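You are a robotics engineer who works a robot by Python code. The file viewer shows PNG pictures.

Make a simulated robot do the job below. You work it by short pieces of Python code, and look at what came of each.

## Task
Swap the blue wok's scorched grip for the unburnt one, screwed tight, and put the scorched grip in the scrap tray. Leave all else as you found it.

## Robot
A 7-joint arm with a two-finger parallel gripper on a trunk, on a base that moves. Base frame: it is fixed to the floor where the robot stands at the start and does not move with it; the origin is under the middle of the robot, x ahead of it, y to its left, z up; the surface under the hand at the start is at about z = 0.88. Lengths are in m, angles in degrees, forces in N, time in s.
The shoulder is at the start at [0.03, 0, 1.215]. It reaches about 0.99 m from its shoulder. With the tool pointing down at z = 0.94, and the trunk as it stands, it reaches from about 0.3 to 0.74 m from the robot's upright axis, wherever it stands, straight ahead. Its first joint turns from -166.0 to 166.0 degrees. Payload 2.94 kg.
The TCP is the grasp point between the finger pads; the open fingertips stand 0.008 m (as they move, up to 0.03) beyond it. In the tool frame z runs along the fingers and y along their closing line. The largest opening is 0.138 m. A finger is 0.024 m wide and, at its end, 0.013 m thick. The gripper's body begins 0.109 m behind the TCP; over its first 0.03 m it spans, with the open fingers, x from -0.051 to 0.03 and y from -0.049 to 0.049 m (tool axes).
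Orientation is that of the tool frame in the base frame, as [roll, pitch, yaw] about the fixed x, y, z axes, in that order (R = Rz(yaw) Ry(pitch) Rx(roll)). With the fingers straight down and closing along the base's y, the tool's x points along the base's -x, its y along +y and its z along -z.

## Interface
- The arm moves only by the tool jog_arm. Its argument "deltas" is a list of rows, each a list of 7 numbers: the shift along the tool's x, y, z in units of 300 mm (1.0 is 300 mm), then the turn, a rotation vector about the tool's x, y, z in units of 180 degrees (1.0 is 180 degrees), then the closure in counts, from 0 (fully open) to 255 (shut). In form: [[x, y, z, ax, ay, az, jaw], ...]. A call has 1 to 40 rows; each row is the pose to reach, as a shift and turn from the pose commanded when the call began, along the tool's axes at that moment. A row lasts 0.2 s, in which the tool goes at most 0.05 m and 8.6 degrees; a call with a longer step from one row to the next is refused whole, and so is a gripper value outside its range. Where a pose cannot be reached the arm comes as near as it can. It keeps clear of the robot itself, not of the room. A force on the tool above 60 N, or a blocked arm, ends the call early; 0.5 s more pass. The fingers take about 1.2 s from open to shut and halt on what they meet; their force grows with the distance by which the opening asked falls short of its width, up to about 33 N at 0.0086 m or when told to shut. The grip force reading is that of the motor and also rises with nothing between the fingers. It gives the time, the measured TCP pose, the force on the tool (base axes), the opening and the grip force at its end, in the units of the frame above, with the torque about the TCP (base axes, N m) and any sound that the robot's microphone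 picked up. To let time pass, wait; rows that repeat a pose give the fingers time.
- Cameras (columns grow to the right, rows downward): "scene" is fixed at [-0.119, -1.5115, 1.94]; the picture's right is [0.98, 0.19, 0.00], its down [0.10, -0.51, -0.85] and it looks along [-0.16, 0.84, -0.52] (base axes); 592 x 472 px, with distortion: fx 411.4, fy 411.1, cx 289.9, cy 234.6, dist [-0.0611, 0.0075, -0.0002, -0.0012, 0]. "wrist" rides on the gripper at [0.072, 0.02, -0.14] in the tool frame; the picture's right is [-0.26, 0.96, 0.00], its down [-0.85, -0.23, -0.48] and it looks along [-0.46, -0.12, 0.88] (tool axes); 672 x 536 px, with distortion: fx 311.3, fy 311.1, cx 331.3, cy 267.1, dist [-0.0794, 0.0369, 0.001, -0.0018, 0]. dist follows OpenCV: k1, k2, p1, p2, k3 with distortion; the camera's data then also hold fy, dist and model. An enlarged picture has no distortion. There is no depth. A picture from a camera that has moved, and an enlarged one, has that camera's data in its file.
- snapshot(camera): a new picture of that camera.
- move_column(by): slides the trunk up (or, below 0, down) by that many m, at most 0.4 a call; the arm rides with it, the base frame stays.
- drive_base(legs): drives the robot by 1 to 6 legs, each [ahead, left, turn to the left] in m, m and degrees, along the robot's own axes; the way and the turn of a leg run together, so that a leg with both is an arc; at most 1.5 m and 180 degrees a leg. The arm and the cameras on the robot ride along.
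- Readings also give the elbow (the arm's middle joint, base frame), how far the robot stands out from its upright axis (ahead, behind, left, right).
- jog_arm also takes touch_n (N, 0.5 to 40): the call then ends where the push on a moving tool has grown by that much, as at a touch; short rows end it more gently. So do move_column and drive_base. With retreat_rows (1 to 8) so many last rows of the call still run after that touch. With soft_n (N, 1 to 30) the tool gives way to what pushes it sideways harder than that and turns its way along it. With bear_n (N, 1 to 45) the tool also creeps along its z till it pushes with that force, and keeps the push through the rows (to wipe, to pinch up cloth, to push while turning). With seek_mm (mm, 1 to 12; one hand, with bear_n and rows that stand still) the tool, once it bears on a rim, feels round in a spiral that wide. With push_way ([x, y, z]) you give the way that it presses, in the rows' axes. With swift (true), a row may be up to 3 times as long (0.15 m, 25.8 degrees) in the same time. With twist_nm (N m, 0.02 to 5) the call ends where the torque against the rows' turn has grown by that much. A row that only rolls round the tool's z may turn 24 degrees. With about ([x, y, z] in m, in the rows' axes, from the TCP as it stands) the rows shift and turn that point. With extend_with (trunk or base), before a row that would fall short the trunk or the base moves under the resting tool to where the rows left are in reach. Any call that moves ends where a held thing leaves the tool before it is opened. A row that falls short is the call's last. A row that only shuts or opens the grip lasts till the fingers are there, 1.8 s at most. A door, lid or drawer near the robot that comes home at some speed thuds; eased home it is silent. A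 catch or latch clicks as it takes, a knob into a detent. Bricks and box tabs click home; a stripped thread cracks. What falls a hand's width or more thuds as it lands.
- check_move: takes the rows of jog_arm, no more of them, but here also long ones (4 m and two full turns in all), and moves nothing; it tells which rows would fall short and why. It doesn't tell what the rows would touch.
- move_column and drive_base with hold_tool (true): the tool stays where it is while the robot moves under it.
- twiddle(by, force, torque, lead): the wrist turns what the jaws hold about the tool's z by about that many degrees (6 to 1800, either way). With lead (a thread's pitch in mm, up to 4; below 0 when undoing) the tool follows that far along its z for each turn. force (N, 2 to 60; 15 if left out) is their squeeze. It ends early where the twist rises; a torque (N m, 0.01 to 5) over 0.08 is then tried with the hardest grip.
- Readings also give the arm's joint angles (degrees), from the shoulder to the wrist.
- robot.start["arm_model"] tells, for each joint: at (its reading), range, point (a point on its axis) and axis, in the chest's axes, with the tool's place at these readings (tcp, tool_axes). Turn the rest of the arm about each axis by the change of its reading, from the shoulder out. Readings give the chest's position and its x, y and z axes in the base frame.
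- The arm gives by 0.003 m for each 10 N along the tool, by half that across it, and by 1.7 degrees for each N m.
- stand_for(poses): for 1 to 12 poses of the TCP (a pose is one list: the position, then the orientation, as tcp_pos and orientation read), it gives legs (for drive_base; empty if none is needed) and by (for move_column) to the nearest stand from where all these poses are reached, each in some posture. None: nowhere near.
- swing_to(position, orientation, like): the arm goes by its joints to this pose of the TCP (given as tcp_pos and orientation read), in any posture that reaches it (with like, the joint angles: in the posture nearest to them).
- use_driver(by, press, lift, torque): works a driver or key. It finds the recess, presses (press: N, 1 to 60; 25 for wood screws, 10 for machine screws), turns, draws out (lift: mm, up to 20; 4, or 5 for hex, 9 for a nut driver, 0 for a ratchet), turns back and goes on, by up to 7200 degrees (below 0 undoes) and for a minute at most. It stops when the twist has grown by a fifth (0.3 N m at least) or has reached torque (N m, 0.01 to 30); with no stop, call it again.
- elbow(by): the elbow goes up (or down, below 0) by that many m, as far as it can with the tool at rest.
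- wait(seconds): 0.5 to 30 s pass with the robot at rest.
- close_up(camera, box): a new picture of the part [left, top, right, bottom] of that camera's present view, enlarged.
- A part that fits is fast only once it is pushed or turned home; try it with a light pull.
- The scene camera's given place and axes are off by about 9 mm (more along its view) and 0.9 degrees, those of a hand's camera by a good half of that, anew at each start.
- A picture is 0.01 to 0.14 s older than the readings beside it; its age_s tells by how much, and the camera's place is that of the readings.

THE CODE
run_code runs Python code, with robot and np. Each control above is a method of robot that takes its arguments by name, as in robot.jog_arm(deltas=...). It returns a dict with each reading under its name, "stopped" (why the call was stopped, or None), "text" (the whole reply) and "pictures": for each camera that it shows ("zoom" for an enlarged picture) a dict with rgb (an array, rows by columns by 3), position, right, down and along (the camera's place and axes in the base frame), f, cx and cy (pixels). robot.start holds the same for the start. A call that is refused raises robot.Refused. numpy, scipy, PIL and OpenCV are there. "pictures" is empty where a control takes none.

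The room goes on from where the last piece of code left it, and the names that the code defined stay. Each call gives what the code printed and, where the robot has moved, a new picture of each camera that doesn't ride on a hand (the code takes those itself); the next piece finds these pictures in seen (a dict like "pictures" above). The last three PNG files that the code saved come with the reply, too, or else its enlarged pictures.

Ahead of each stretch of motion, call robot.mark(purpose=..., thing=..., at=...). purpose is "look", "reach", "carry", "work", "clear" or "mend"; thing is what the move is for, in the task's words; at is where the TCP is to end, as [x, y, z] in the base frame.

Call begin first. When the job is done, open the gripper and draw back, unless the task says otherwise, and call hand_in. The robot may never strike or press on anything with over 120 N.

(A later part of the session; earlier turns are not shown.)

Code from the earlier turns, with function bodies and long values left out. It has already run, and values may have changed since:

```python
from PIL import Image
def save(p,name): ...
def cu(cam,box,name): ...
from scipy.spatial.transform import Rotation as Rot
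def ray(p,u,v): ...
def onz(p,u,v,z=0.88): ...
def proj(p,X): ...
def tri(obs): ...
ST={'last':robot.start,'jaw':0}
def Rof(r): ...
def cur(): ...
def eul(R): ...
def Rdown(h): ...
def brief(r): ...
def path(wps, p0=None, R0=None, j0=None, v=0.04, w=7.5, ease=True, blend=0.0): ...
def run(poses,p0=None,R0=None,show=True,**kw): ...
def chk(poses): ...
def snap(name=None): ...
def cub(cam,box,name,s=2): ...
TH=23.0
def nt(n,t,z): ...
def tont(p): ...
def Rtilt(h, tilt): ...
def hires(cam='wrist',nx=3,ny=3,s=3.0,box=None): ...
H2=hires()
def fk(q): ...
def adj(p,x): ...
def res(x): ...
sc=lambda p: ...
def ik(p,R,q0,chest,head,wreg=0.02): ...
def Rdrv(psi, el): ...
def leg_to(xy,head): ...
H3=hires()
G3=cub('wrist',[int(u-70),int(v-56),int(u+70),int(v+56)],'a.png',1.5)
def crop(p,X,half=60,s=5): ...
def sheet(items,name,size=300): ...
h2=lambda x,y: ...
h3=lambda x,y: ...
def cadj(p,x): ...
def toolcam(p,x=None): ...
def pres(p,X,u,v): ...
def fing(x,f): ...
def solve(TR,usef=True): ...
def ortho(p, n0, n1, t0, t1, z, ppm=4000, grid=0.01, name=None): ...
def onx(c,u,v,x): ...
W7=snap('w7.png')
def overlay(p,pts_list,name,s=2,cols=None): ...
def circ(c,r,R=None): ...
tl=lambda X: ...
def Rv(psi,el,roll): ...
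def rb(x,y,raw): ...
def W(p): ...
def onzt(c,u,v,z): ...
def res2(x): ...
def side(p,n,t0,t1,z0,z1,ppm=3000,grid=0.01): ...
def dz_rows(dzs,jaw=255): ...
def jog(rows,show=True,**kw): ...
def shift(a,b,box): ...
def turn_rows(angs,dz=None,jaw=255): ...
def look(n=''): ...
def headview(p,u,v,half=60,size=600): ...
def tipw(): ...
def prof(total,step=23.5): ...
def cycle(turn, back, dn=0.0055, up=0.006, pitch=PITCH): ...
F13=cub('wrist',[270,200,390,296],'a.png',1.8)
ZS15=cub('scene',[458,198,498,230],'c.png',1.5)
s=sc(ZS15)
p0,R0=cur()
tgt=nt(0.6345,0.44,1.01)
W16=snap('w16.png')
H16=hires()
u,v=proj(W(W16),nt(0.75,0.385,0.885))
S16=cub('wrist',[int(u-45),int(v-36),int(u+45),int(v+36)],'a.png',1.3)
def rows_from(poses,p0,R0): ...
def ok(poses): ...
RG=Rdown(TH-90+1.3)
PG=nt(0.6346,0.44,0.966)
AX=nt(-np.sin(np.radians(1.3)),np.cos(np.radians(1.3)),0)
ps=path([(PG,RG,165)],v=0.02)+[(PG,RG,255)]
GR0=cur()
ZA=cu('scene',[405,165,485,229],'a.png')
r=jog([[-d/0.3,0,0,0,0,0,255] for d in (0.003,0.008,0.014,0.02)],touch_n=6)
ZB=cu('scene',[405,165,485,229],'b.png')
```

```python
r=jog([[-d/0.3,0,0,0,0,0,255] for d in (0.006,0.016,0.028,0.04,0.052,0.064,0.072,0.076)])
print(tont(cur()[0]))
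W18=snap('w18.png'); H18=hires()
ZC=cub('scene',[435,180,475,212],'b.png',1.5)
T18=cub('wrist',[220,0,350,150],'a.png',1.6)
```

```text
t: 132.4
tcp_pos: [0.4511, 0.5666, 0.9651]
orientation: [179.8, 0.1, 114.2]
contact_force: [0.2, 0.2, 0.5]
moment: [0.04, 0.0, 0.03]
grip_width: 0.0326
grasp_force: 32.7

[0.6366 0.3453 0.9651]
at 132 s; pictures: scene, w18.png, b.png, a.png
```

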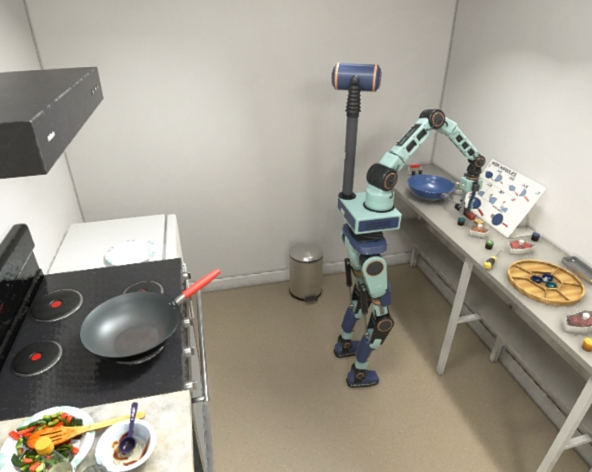

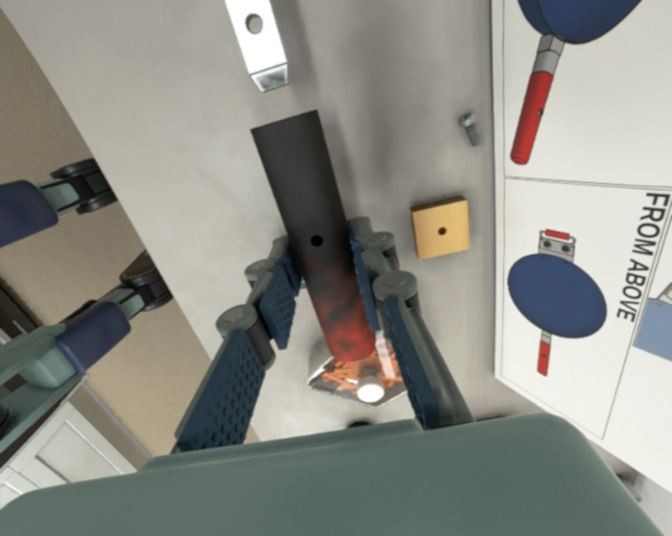

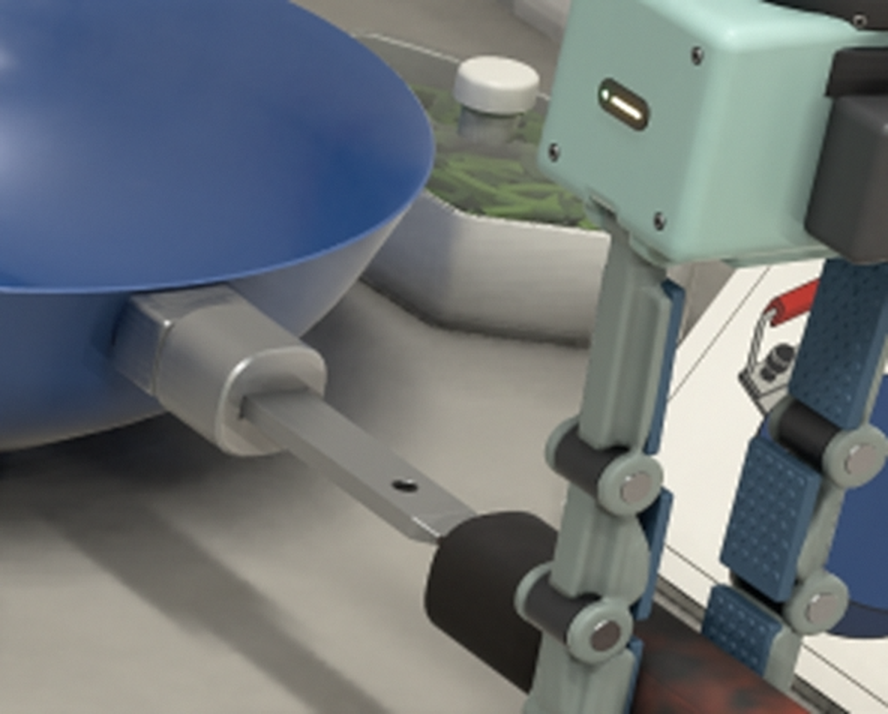

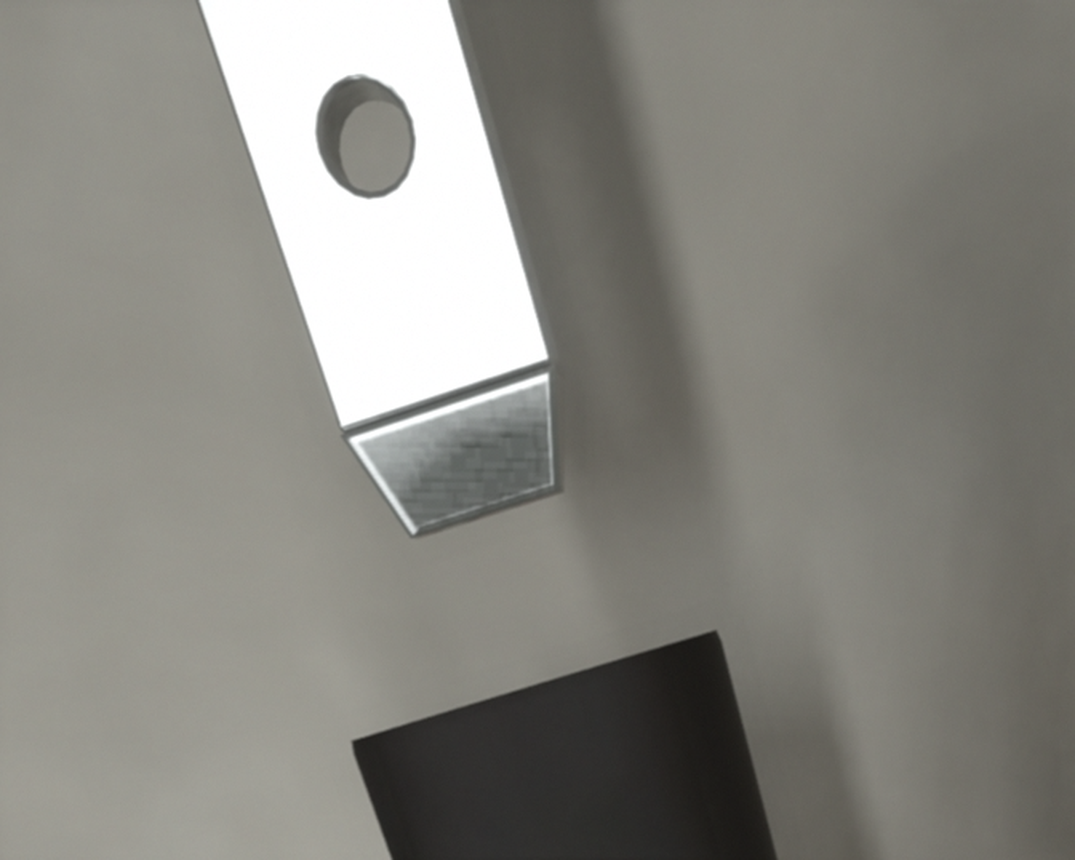

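```python
s=sc(ZC)
X,e=tri([(W(T18),366/1.6,136/1.6),(s,404/1.5,485/1.5)]); print('tang hole',tont(X),e)
for z in (0.954,): print([tont(onz(W(T18),u/1.6,v/1.6,z)) for u,v in [(366,136),(343,432),(549,360),(200,0),(449,0)]], [tont(onz(W(T18),u/1.6,v/1.6,0.952)) for u,v in [(413,536),(560,488)]])
OLD={'tcp':cur(),'T18':T18}
def Rlean(tilt,psi=90): # camera toward +t; fingers lean out toward the wall by tilt
    return Rot.from_rotvec(-np.radians(tilt)*nt(0,1,0))*Rdown(TH-180+psi)
print(tont(Rlean(15).apply([0,0,1])))
poses=[[*nt(0.912,-0.21,0.915),*eul(Rlean(14))],[*nt(0.93,-0.52,0.908),*eul(Rlean(15))],[*nt(0.90,-0.52,1.0),*eul(Rlean(15))]]
print(robot.stand_for(poses=[[float(x) for x in p] for p in poses])['text'])
for nb in (0.16,0.18):
    q=np.array(ST['last']['joint angles'])
    for p in poses:
        q,ep,er,pts=ik(p[:3],Rot.from_euler('xyz',p[3:],degrees=True),q,nt(nb,-0.365,1.2236),23); print(nb,q.round(0),round(ep,4))
```

```text
tang hole [0.6353 0.4567 0.955 ] [np.float64(0.00027977395439586386), np.float64(0.00027977395439592246)]
[array([0.6349, 0.4571, 0.954 ]), array([0.6266, 0.4402, 0.954 ]), array([0.6438, 0.4409, 0.954 ]), array([0.6261, 0.4671, 0.954 ]), array([0.6434, 0.4629, 0.954 ])] [array([0.6292, 0.4324, 0.952 ]), array([0.6418, 0.4328, 0.952 ])]
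[ 0.2588 -0.     -0.9659]
legs: [[0.3, -0.45, 0.0]]
by: 0.0
0.16 [-22.  72. -22.  48.  22.  49.  94.] 0.0
0.16 [  8.  75. -15.  41.  22.  52.  68.] 0.0
0.16 [  7.  60. -15.  56.  21.  52.  66.] 0.0
0.18 [-24.  68. -23.  57.  24.  45.  93.] 0.0
0.18 [  7.  70. -16.  51.  24.  47.  65.] 0.0
0.18 [  6.  56. -16.  63.  23.  49.  63.] 0.0
at 132 s; pictures: scene
```

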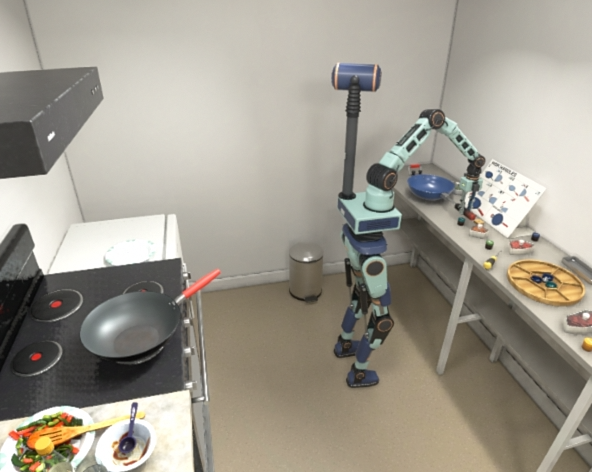

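```python
p0,R0=cur()
tgt=p0+[0,0,0.08]
robot.mark(purpose='carry',thing="scorched grip",at=nt(0.912,-0.21,0.915).tolist())
r=run(path([(tgt,R0,255)],v=0.035),show=False)
P2=nt(0.165,-0.365,0)
L=leg_to(P2,ST['last']['robot x, y, heading'][2]); print(L)
r=robot.drive_base(legs=[L]); ST['last']=r; print(r['text']); print(tont(cur()[0]))
W19=snap('w19.png'); H19=hires()
```

```text
[0.10790672119989858, -0.6325550279914094, 0.0]
t: 139.5
tcp_pos: [0.7936, 0.0345, 1.0459]
orientation: [179.8, 0.1, 115.1]
contact_force: [-0.2, -0.3, -0.7]
moment: [0.0, -0.04, 0.0]
grip_width: 0.0326
grasp_force: 32.5
joint angles: [-23.1, 38.5, -21.9, 88.2, 16.0, 56.2, 85.4]
elbow: [0.5047, -0.0804, 1.4831]
trunk travel left (down, up): [-0.443, 0.011]
robot x, y, heading: [0.3001, -0.2671, 23.5]
stands out: [0.623, 0.283, 0.289, 0.283]
chest position: [0.2988, -0.2667, 1.2231]
chest axes: [[0.9151, 0.4033, 0.0002], [-0.4033, 0.9151, 0.0], [-0.0002, -0.0001, 1.0]]
[ 0.744  -0.2783  1.0459]
at 140 s; pictures: scene, w19.png
```

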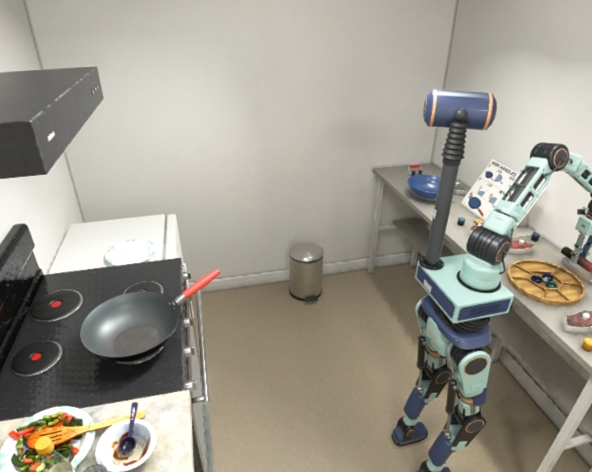

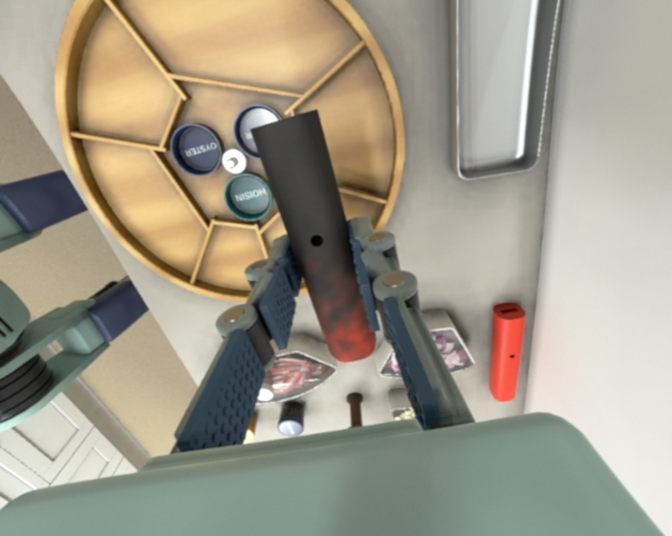

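```python
Image.fromarray(np.hstack([ortho(W(p),0.85,1.0,-0.33,-0.09,0.905,ppm=3000) for p in (H2,H3,H19)])).save('a.png')
G19=cub('wrist',[450,290,570,415],'b.png',1.5)
Image.fromarray(np.hstack([ortho(W(p),0.82,1.0,-0.68,-0.42,0.897,ppm=3000) for p in (G3,H19)])).save('c.png')
```

```text
at 140 s; pictures: a.png, b.png, c.png
```

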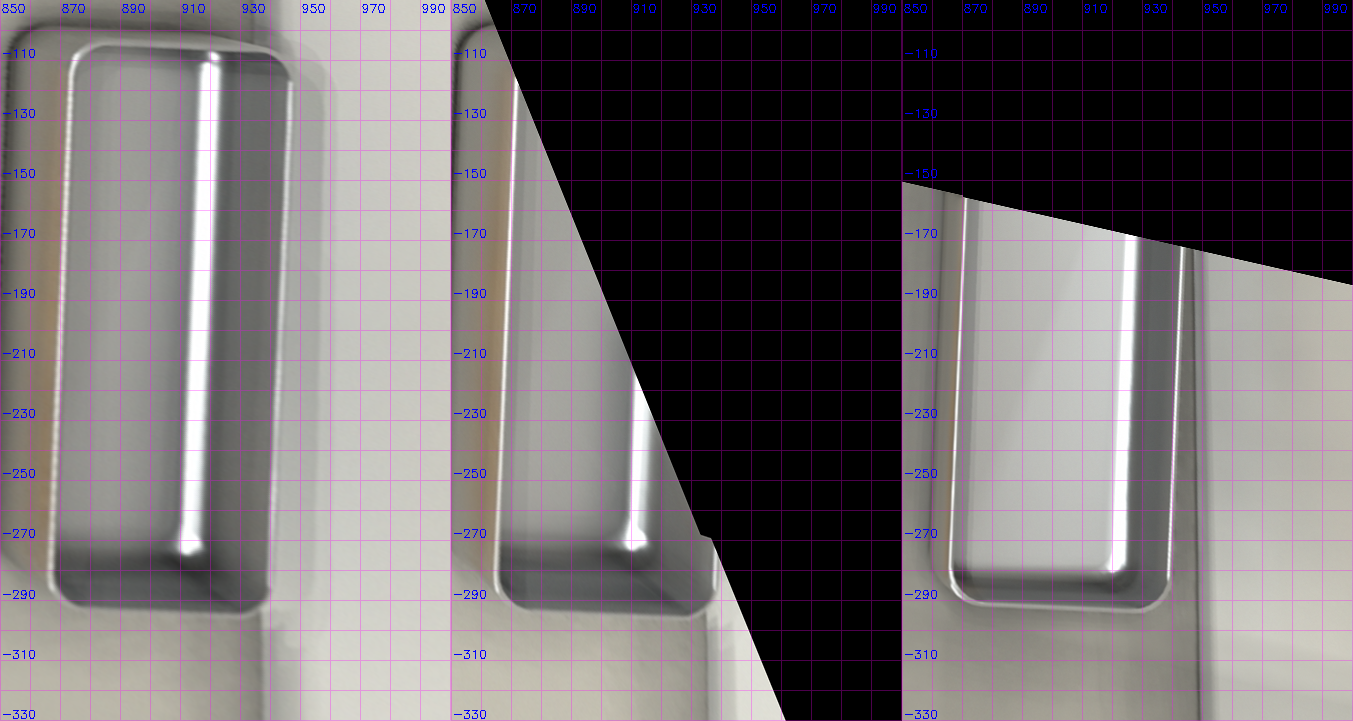

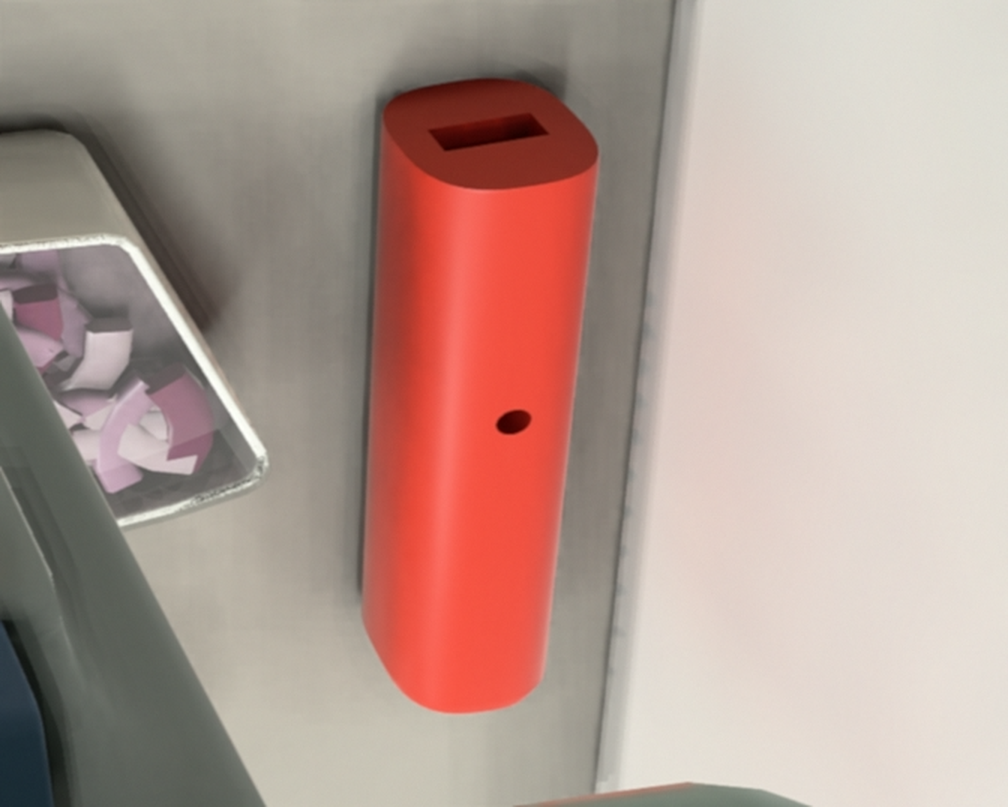

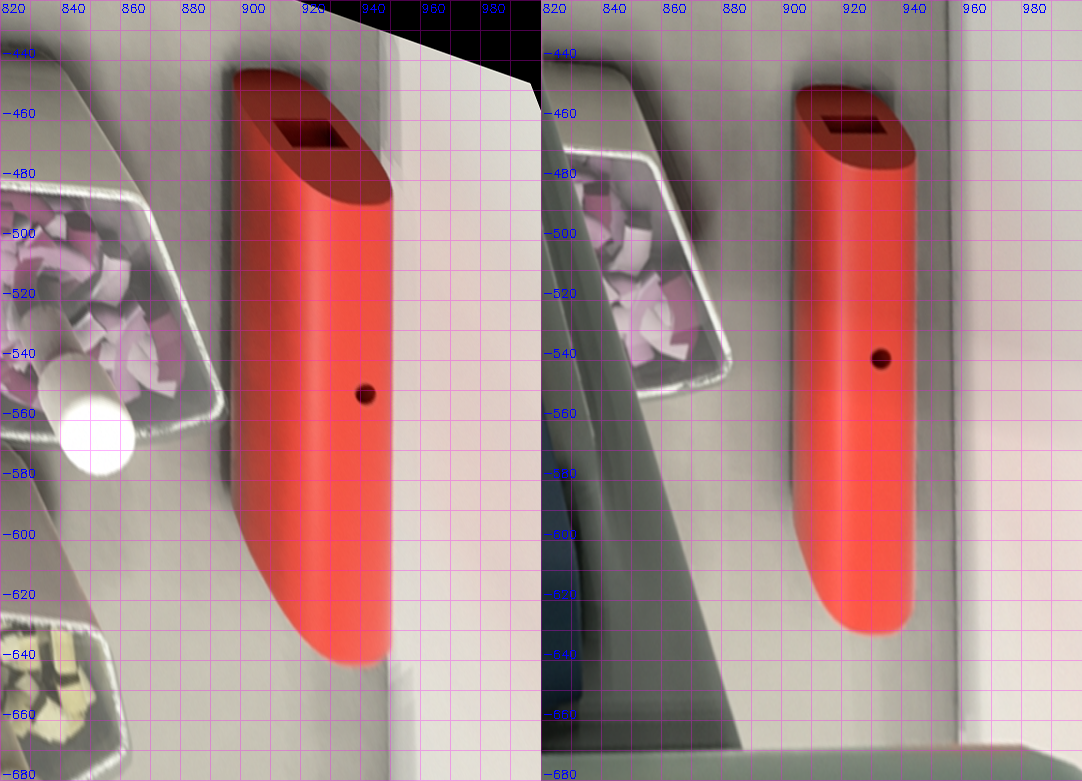

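```python
RT=Rlean(8,87.3); cT=nt(0.9068,-0.199,0.8985); zt=RT.apply([0,0,1])
PTY=cT-0.0165*zt
ps=path([(PTY-0.075*zt,RT,255),(PTY-0.03*zt,RT,255),(PTY-0.008*zt,RT,255)],v=0.03,blend=0.7); ok(ps)
robot.mark(purpose='carry',thing="scorched grip",at=PTY.tolist())
r=run(ps[:-2],show=False); brief(r); print(tont(cur()[0]))
W20=snap('w20.png'); H20=hires()
ortho(W(H20),0.85,1.0,-0.33,-0.09,0.905,ppm=3000,name='a.png');
```

```text
stopped None
  t 141.6
  tcp_pos [0.9071, 0.1691, 0.9536]
  orientation [172.1, -0.5, 110.4]
  contact_force [-0.1, 0.0, -1.0]
  moment [-0.01, 0.01, -0.01]
  grip_width 0.0326
  grasp_force 32.7
  joint angles [-20.7, 68.7, -20.5, 45.8, 19.8, 60.1, 98.8]
  elbow [0.5857, -0.0224, 1.3236]
  trunk travel left (down, up) [-0.443, 0.011]
  robot x, y, heading [0.3001, -0.267, 23.5]
[ 0.9011 -0.1988  0.9536]
at 142 s; pictures: scene, w20.png, a.png
```

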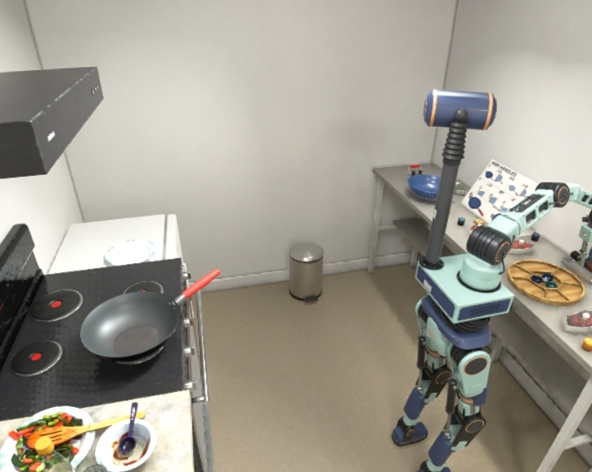

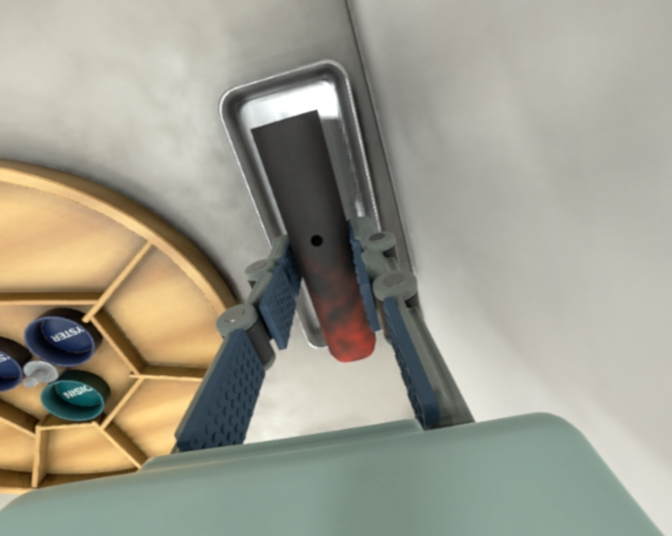

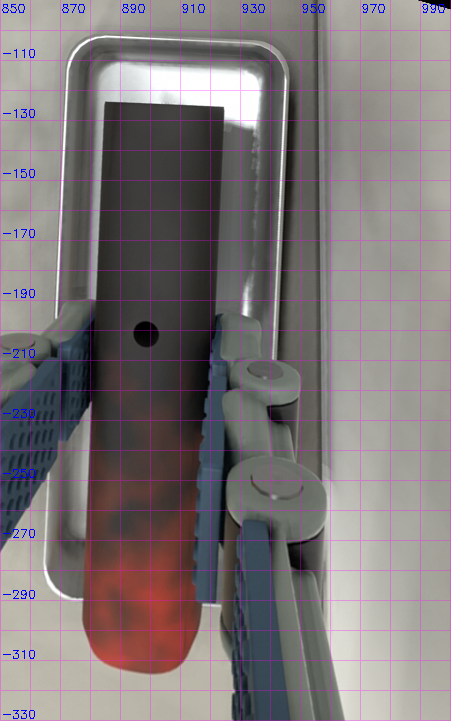

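```python
cT=nt(0.9052,-0.197,0.8985); PTY=cT-0.0165*zt
p0,R0=cur()
ps=[(PTY+[0,0,dz],RT,255) for dz in (0.026,0.02,0.015,0.01,0.006,0.003,0.0,-0.003)]
r=run(ps,touch_n=3,show=False); brief(r); print(tont(cur()[0]),tont(PTY))
W21=snap('w21.png')
```

```text
stopped stopped in row 8: the force on the tool changed by as much as was asked; the commanded pose now lies on the row's line, as far along as the tool got
  t 144.0
  tcp_pos [0.9088, 0.1702, 0.9196]
  orientation [172.1, -0.5, 110.4]
  contact_force [1.2, 1.0, -0.4]
  moment [0.02, -0.03, -0.02]
  grip_width 0.0326
  grasp_force 32.8
  joint angles [-20.4, 72.6, -20.1, 43.6, 20.1, 58.3, 99.2]
  elbow [0.5894, -0.0206, 1.3002]
  trunk travel left (down, up) [-0.443, 0.011]
  robot x, y, heading [0.3001, -0.267, 23.5]
[ 0.9031 -0.1984  0.9196] [ 0.9029 -0.197   0.9148]
at 144 s; pictures: scene, w21.png
```

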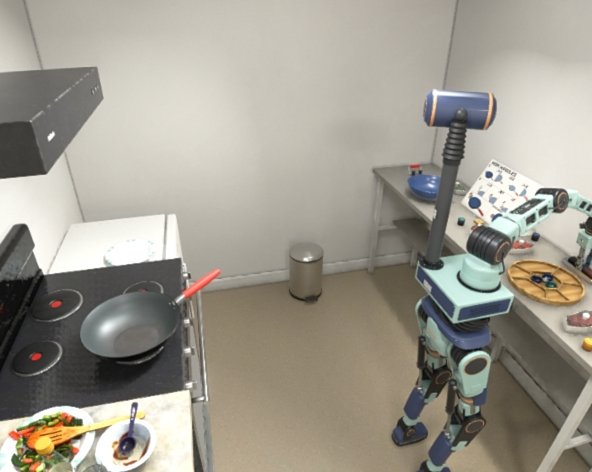

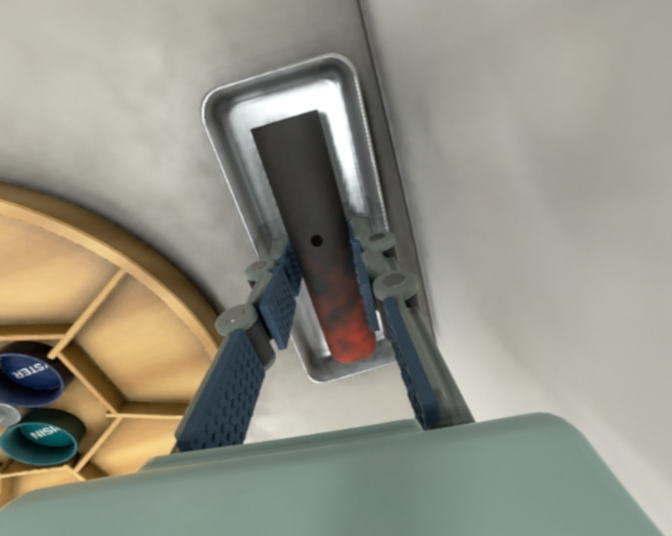

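```python
c=toolcam(W7)
print('hinges at 0.0444',[onx(c,u,v,0.0135) for u,v in [(391,235),(412,277),(246,269),(219,318)]], 'outer',[onx(c,u,v,0.012) for u,v in [(409,238),(437,280)]])
c=toolcam(F13); print('tip outer at 0.0177',onx(c,875/1.8,208/1.8,0.012), onx(c,1112/1.8,440/1.8,0.012))
X,e=tri([(W(G19),489/1.5,132/1.5),(W(G3),633/1.5,128/1.5)]); print('slot',tont(X),e); SLOT=X
X,e=tri([(W(G19),514/1.5,422/1.5),(W(G3),603/1.5,334/1.5)]); print('hole',tont(X),e)
print('wall',[tont(onz(W(G19),u/1.5,v/1.5,0.88)) for u,v in [(676,5),(596,780)]],[tont(onz(W(W21),u,v,0.88)) for u,v in [(359,2),(400,160)]])
X,e=tri([(W(G19),266/1.5,465/1.5),(W(G3),410/1.5,385/1.5)]); print('bowl corner',tont(X),e)
X,e=tri([(W(G19),122/1.5,238/1.5),(W(G3),358/1.5,243/1.5)]); print('bowl corner',tont(X),e)
```

```text
hinges at 0.0444 [array([ 0.0135,  0.0361, -0.0105]), array([ 0.0135,  0.0372, -0.0497]), array([ 0.0135, -0.0362, -0.0103]), array([ 0.0135, -0.0372, -0.0492])] outer [array([ 0.012 ,  0.0434, -0.0149]), array([ 0.012 ,  0.0451, -0.0526])]
tip outer at 0.0177 [0.012  0.0219 0.023 ] [ 0.012   0.0305 -0.0138]
slot [ 0.9234 -0.4621  0.8978] [np.float64(0.001280765351156329), np.float64(0.0012807653511564593)]
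hole [ 0.9242 -0.5235  0.9125] [np.float64(0.001426555472209517), np.float64(0.0014265554722094186)]
wall [array([ 0.9673, -0.4533,  0.88  ]), array([ 0.9705, -0.6898,  0.88  ])] [array([ 0.9617, -0.0845,  0.88  ]), array([ 0.9649, -0.1649,  0.88  ])]
bowl corner [ 0.8742 -0.5181  0.9185] [np.float64(0.0015222234526755653), np.float64(0.001522223452675668)]
bowl corner [ 0.8491 -0.4547  0.9175] [np.float64(0.0012316611773618934), np.float64(0.0012316611773618704)]
at 144 s; pictures: none, as the robot has not moved
```

```python
p0,R0=cur(); z0=R0.apply([0,0,1])
robot.mark(purpose='clear',thing="scorched grip",at=(p0-0.06*z0).tolist())
r=run([(p0,R0,184),(p0-0.012*z0,R0,184),(p0-0.035*z0,R0,184)],show=False); print(r['text'].split('joint angles')[0])
W22=snap('w22.png')
RN=Rlean(8,90); zn=RN.apply([0,0,1]); cN=nt(0.9238,-0.497,0.8965); PN=cN-0.0163*zn
pre=PN-0.045*zn
ps=path([(nt(0.897,-0.25,0.985),Rlean(8,88),182),(pre+nt(-0.002,0.03,0.02),RN,178),(pre,RN,178)],v=0.04,blend=0.7); ok(ps)
robot.mark(purpose='reach',thing="unburnt grip",at=pre.tolist())
r=run(ps,show=False); brief(r); print(tont(cur()[0]),tont(pre))
W23=snap('w23.png'); H23=hires()
ortho(W(H23),0.84,1.0,-0.64,-0.42,0.8965,ppm=4000,name='a.png');
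```

```text
t: 145.3
tcp_pos: [0.902, 0.1701, 0.9549]
orientation: [172.0, -0.5, 110.4]
contact_force: [1.2, 1.1, 0.5]
moment: [0.02, 0.02, -0.01]
grip_width: 0.0379
grasp_force: 0.0

  stopped None
  t 147.8
  tcp_pos [1.036, -0.1003, 0.9563]
  orientation [171.7, 0.0, 112.9]
  contact_force [-0.8, 0.2, -0.4]
  moment [0.02, 0.01, 0.0]
  grip_width 0.042
  grasp_force 0.1
  joint angles [6.0, 69.9, -17.3, 42.1, 20.1, 61.9, 71.4]
  elbow [0.6625, -0.156, 1.3185]
  trunk travel left (down, up) [-0.443, 0.011]
  robot x, y, heading [0.3001, -0.267, 23.5]
[ 0.9145 -0.4971  0.9563] [ 0.9153 -0.497   0.9572]
at 148 s; pictures: scene, w22.png, w23.png, a.png
```

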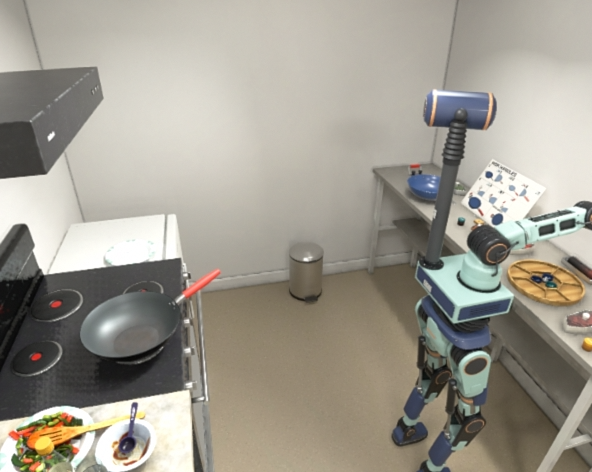

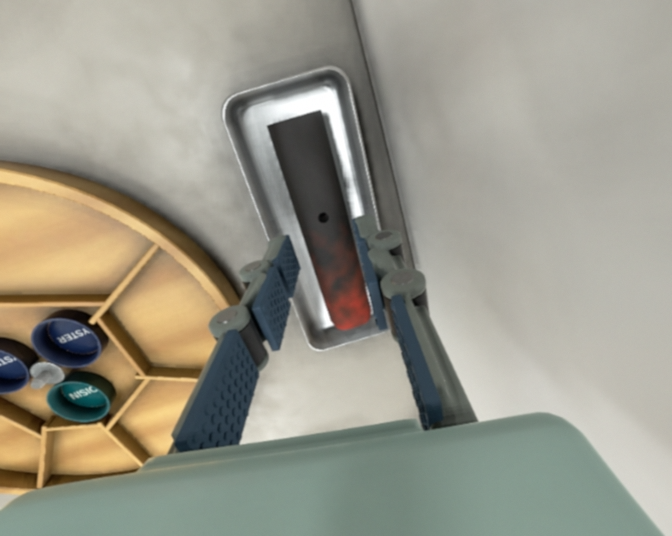

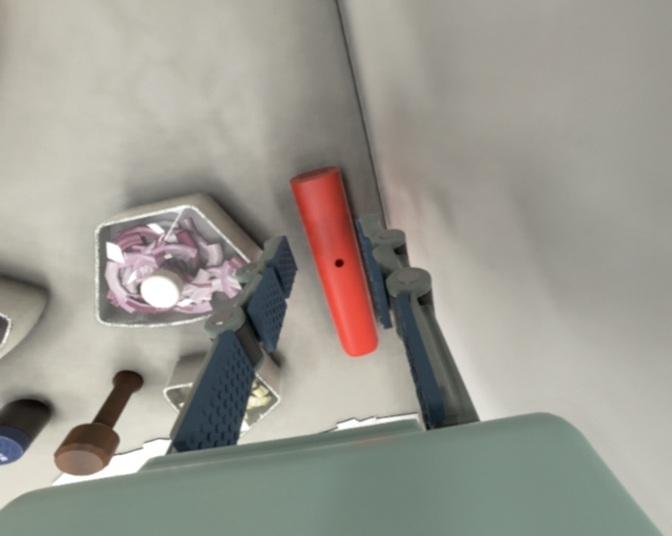

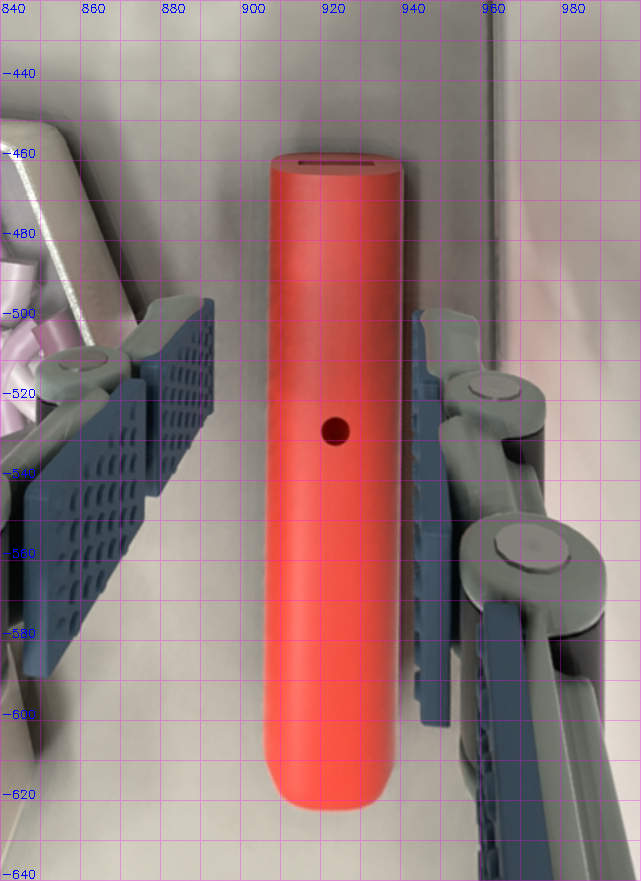

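```python
RN=Rlean(8,89.3); zn=RN.apply([0,0,1]); cN=nt(0.9233,-0.4965,0.8965); PN=cN-0.0163*zn
ps=[(PN-d*zn,RN,182) for d in (0.034,0.028,0.023,0.018,0.013,0.008,0.003,0.0)]
robot.mark(purpose='reach',thing="unburnt grip",at=PN.tolist())
r=run(ps,touch_n=4,show=False); brief(r); print(tont(cur()[0]),tont(PN))
if r['stopped'] is None:
    r=jog([[0,0,0,0,0,0,255]])
NG=cur()
W24=snap('w24.png'); N24=cub('wrist',[250,150,400,300],'a.png',1.6)
```

```text
stopped None
  t 150.2
  tcp_pos [1.0418, -0.0973, 0.9149]
  orientation [172.2, 0.0, 112.4]
  contact_force [0.4, -0.3, -0.5]
  moment [0.01, -0.01, -0.01]
  grip_width 0.0398
  grasp_force 0.1
  joint angles [6.9, 76.6, -17.1, 35.3, 20.2, 62.2, 73.0]
  elbow [0.6744, -0.1574, 1.273]
  trunk travel left (down, up) [-0.443, 0.011]
  robot x, y, heading [0.3001, -0.267, 23.5]
[ 0.921  -0.4966  0.9149] [ 0.921  -0.4965  0.9126]
t: 150.7
tcp_pos: [1.0417, -0.0971, 0.915]
orientation: [172.2, 0.0, 112.4]
contact_force: [0.4, 1.0, 0.0]
mean force: [0.1, 0.24, 0.05]
moment: [-0.01, -0.04, -0.02]
grip_width: 0.0326
grasp_force: 32.9
at 151 s; pictures: scene, w24.png, a.png
```

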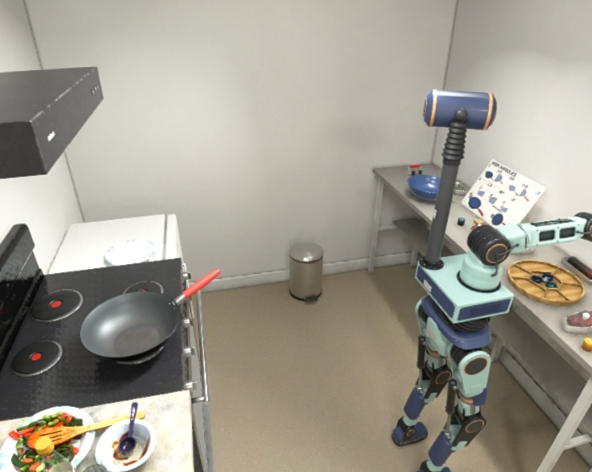

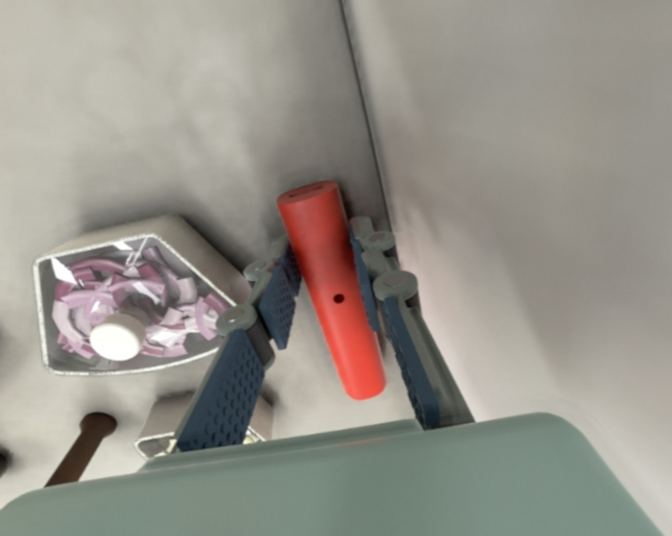

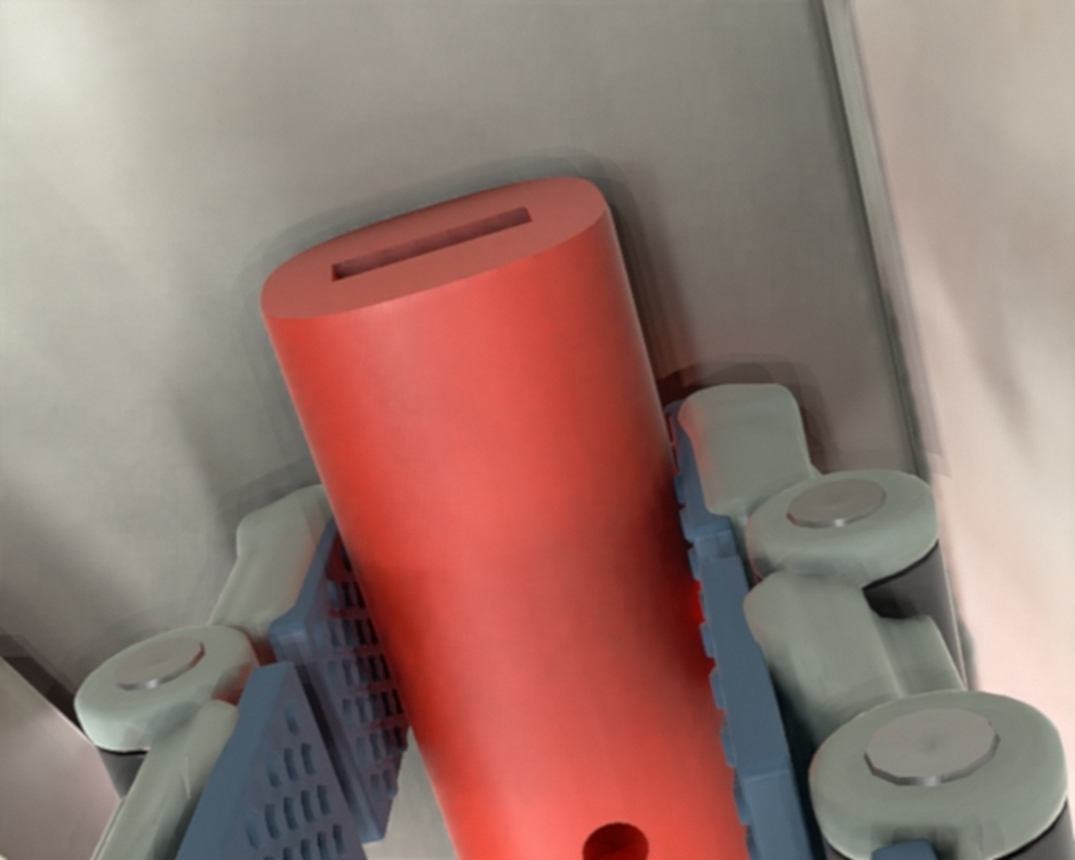

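```python
p0,R0=cur(); z0=R0.apply([0,0,1])
robot.mark(purpose='carry',thing="unburnt grip",at=nt(0.637,0.385,0.97).tolist())
r=run([(p0-d*z0,R0,255) for d in (0.006,0.018,0.036)],show=False); print(r['stopped'],r['grip_width'],r['contact_force'])
N25=cu('wrist',[250,150,400,300],'a.png')
print(shift(N24,N25,[170,100,360,200]))
assert r['grip_width']>0.03
p0,R0=cur()
ps=path([(p0-0.07*z0,R0,255),(nt(0.742,-0.28,1.05),Rdown(TH-90+1.3),255)],v=0.04,blend=0.9); ok(ps)
r=run(ps,show=False); brief(r)
N26=cu('wrist',[250,150,400,300],'b.png'); print(shift(N24,N26,[170,100,360,200]))
```

```text
None 0.0326 [-0.1, -0.1, -0.2]
[-0.1208  0.8654]
  stopped None
  t 154.2
  tcp_pos [0.792, 0.0363, 1.0487]
  orientation [-179.8, 0.4, 114.1]
  contact_force [0.5, -0.9, -0.5]
  moment [0.04, 0.04, 0.01]
  grip_width 0.0326
  grasp_force 33.2
  joint angles [-21.9, 38.0, -19.7, 88.1, 14.0, 56.5, 88.0]
  elbow [0.5067, -0.0843, 1.4872]
  trunk travel left (down, up) [-0.443, 0.011]
  robot x, y, heading [0.3001, -0.267, 23.5]
[0.6018 3.8498]
at 154 s; pictures: scene, a.png, b.png
```

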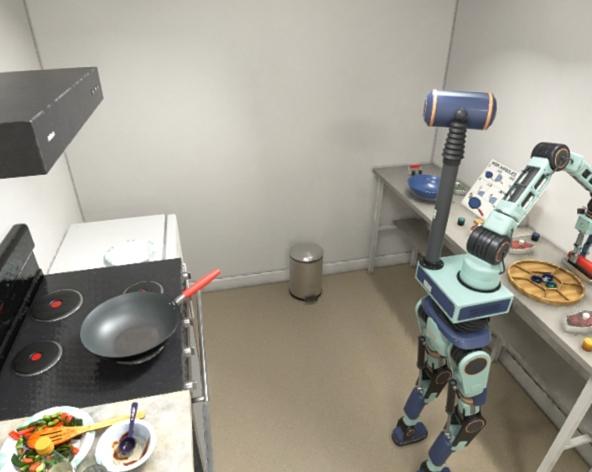

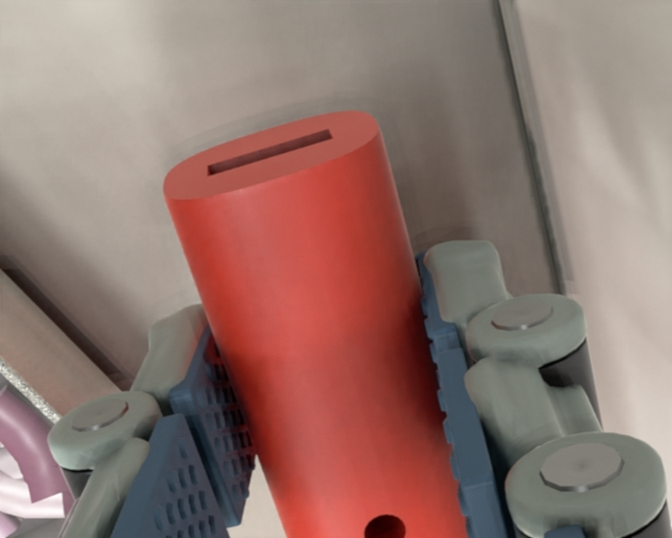

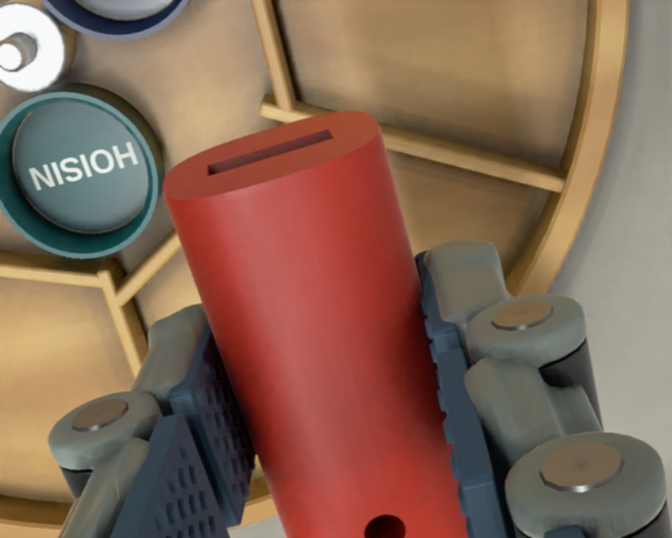

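```python
P1=nt(0.065,0.27,0)
L=leg_to(P1,ST['last']['robot x, y, heading'][2]); print(L)
r=robot.drive_base(legs=[L]); ST['last']=r; brief(r); print(tont(cur()[0]))
W27=snap('w27.png'); H27=hires()
N27=cub('wrist',[250,150,400,320],'a.png',1.8)
S27=cub('scene',[425,160,495,216],'b.png',1.8)
```

```text
[-0.10139003733620285, 0.6339421298652265, 0.0]
  stopped None
  t 160.2
  tcp_pos [0.4449, 0.5666, 1.0485]
  orientation [-180.0, 0.2, 114.5]
  contact_force [0.5, 0.1, -0.8]
  moment [0.06, 0.01, 0.01]
  grip_width 0.0326
  grasp_force 32.7
  joint angles [-21.8, 38.0, -19.7, 88.0, 14.0, 56.5, 87.9]
  elbow [0.1609, 0.4421, 1.4863]
  trunk travel left (down, up) [-0.443, 0.011]
  robot x, y, heading [-0.0497, 0.2608, 24.1]
[0.6309 0.3477 1.0485]
at 160 s; pictures: scene, w27.png, a.png, b.png
```

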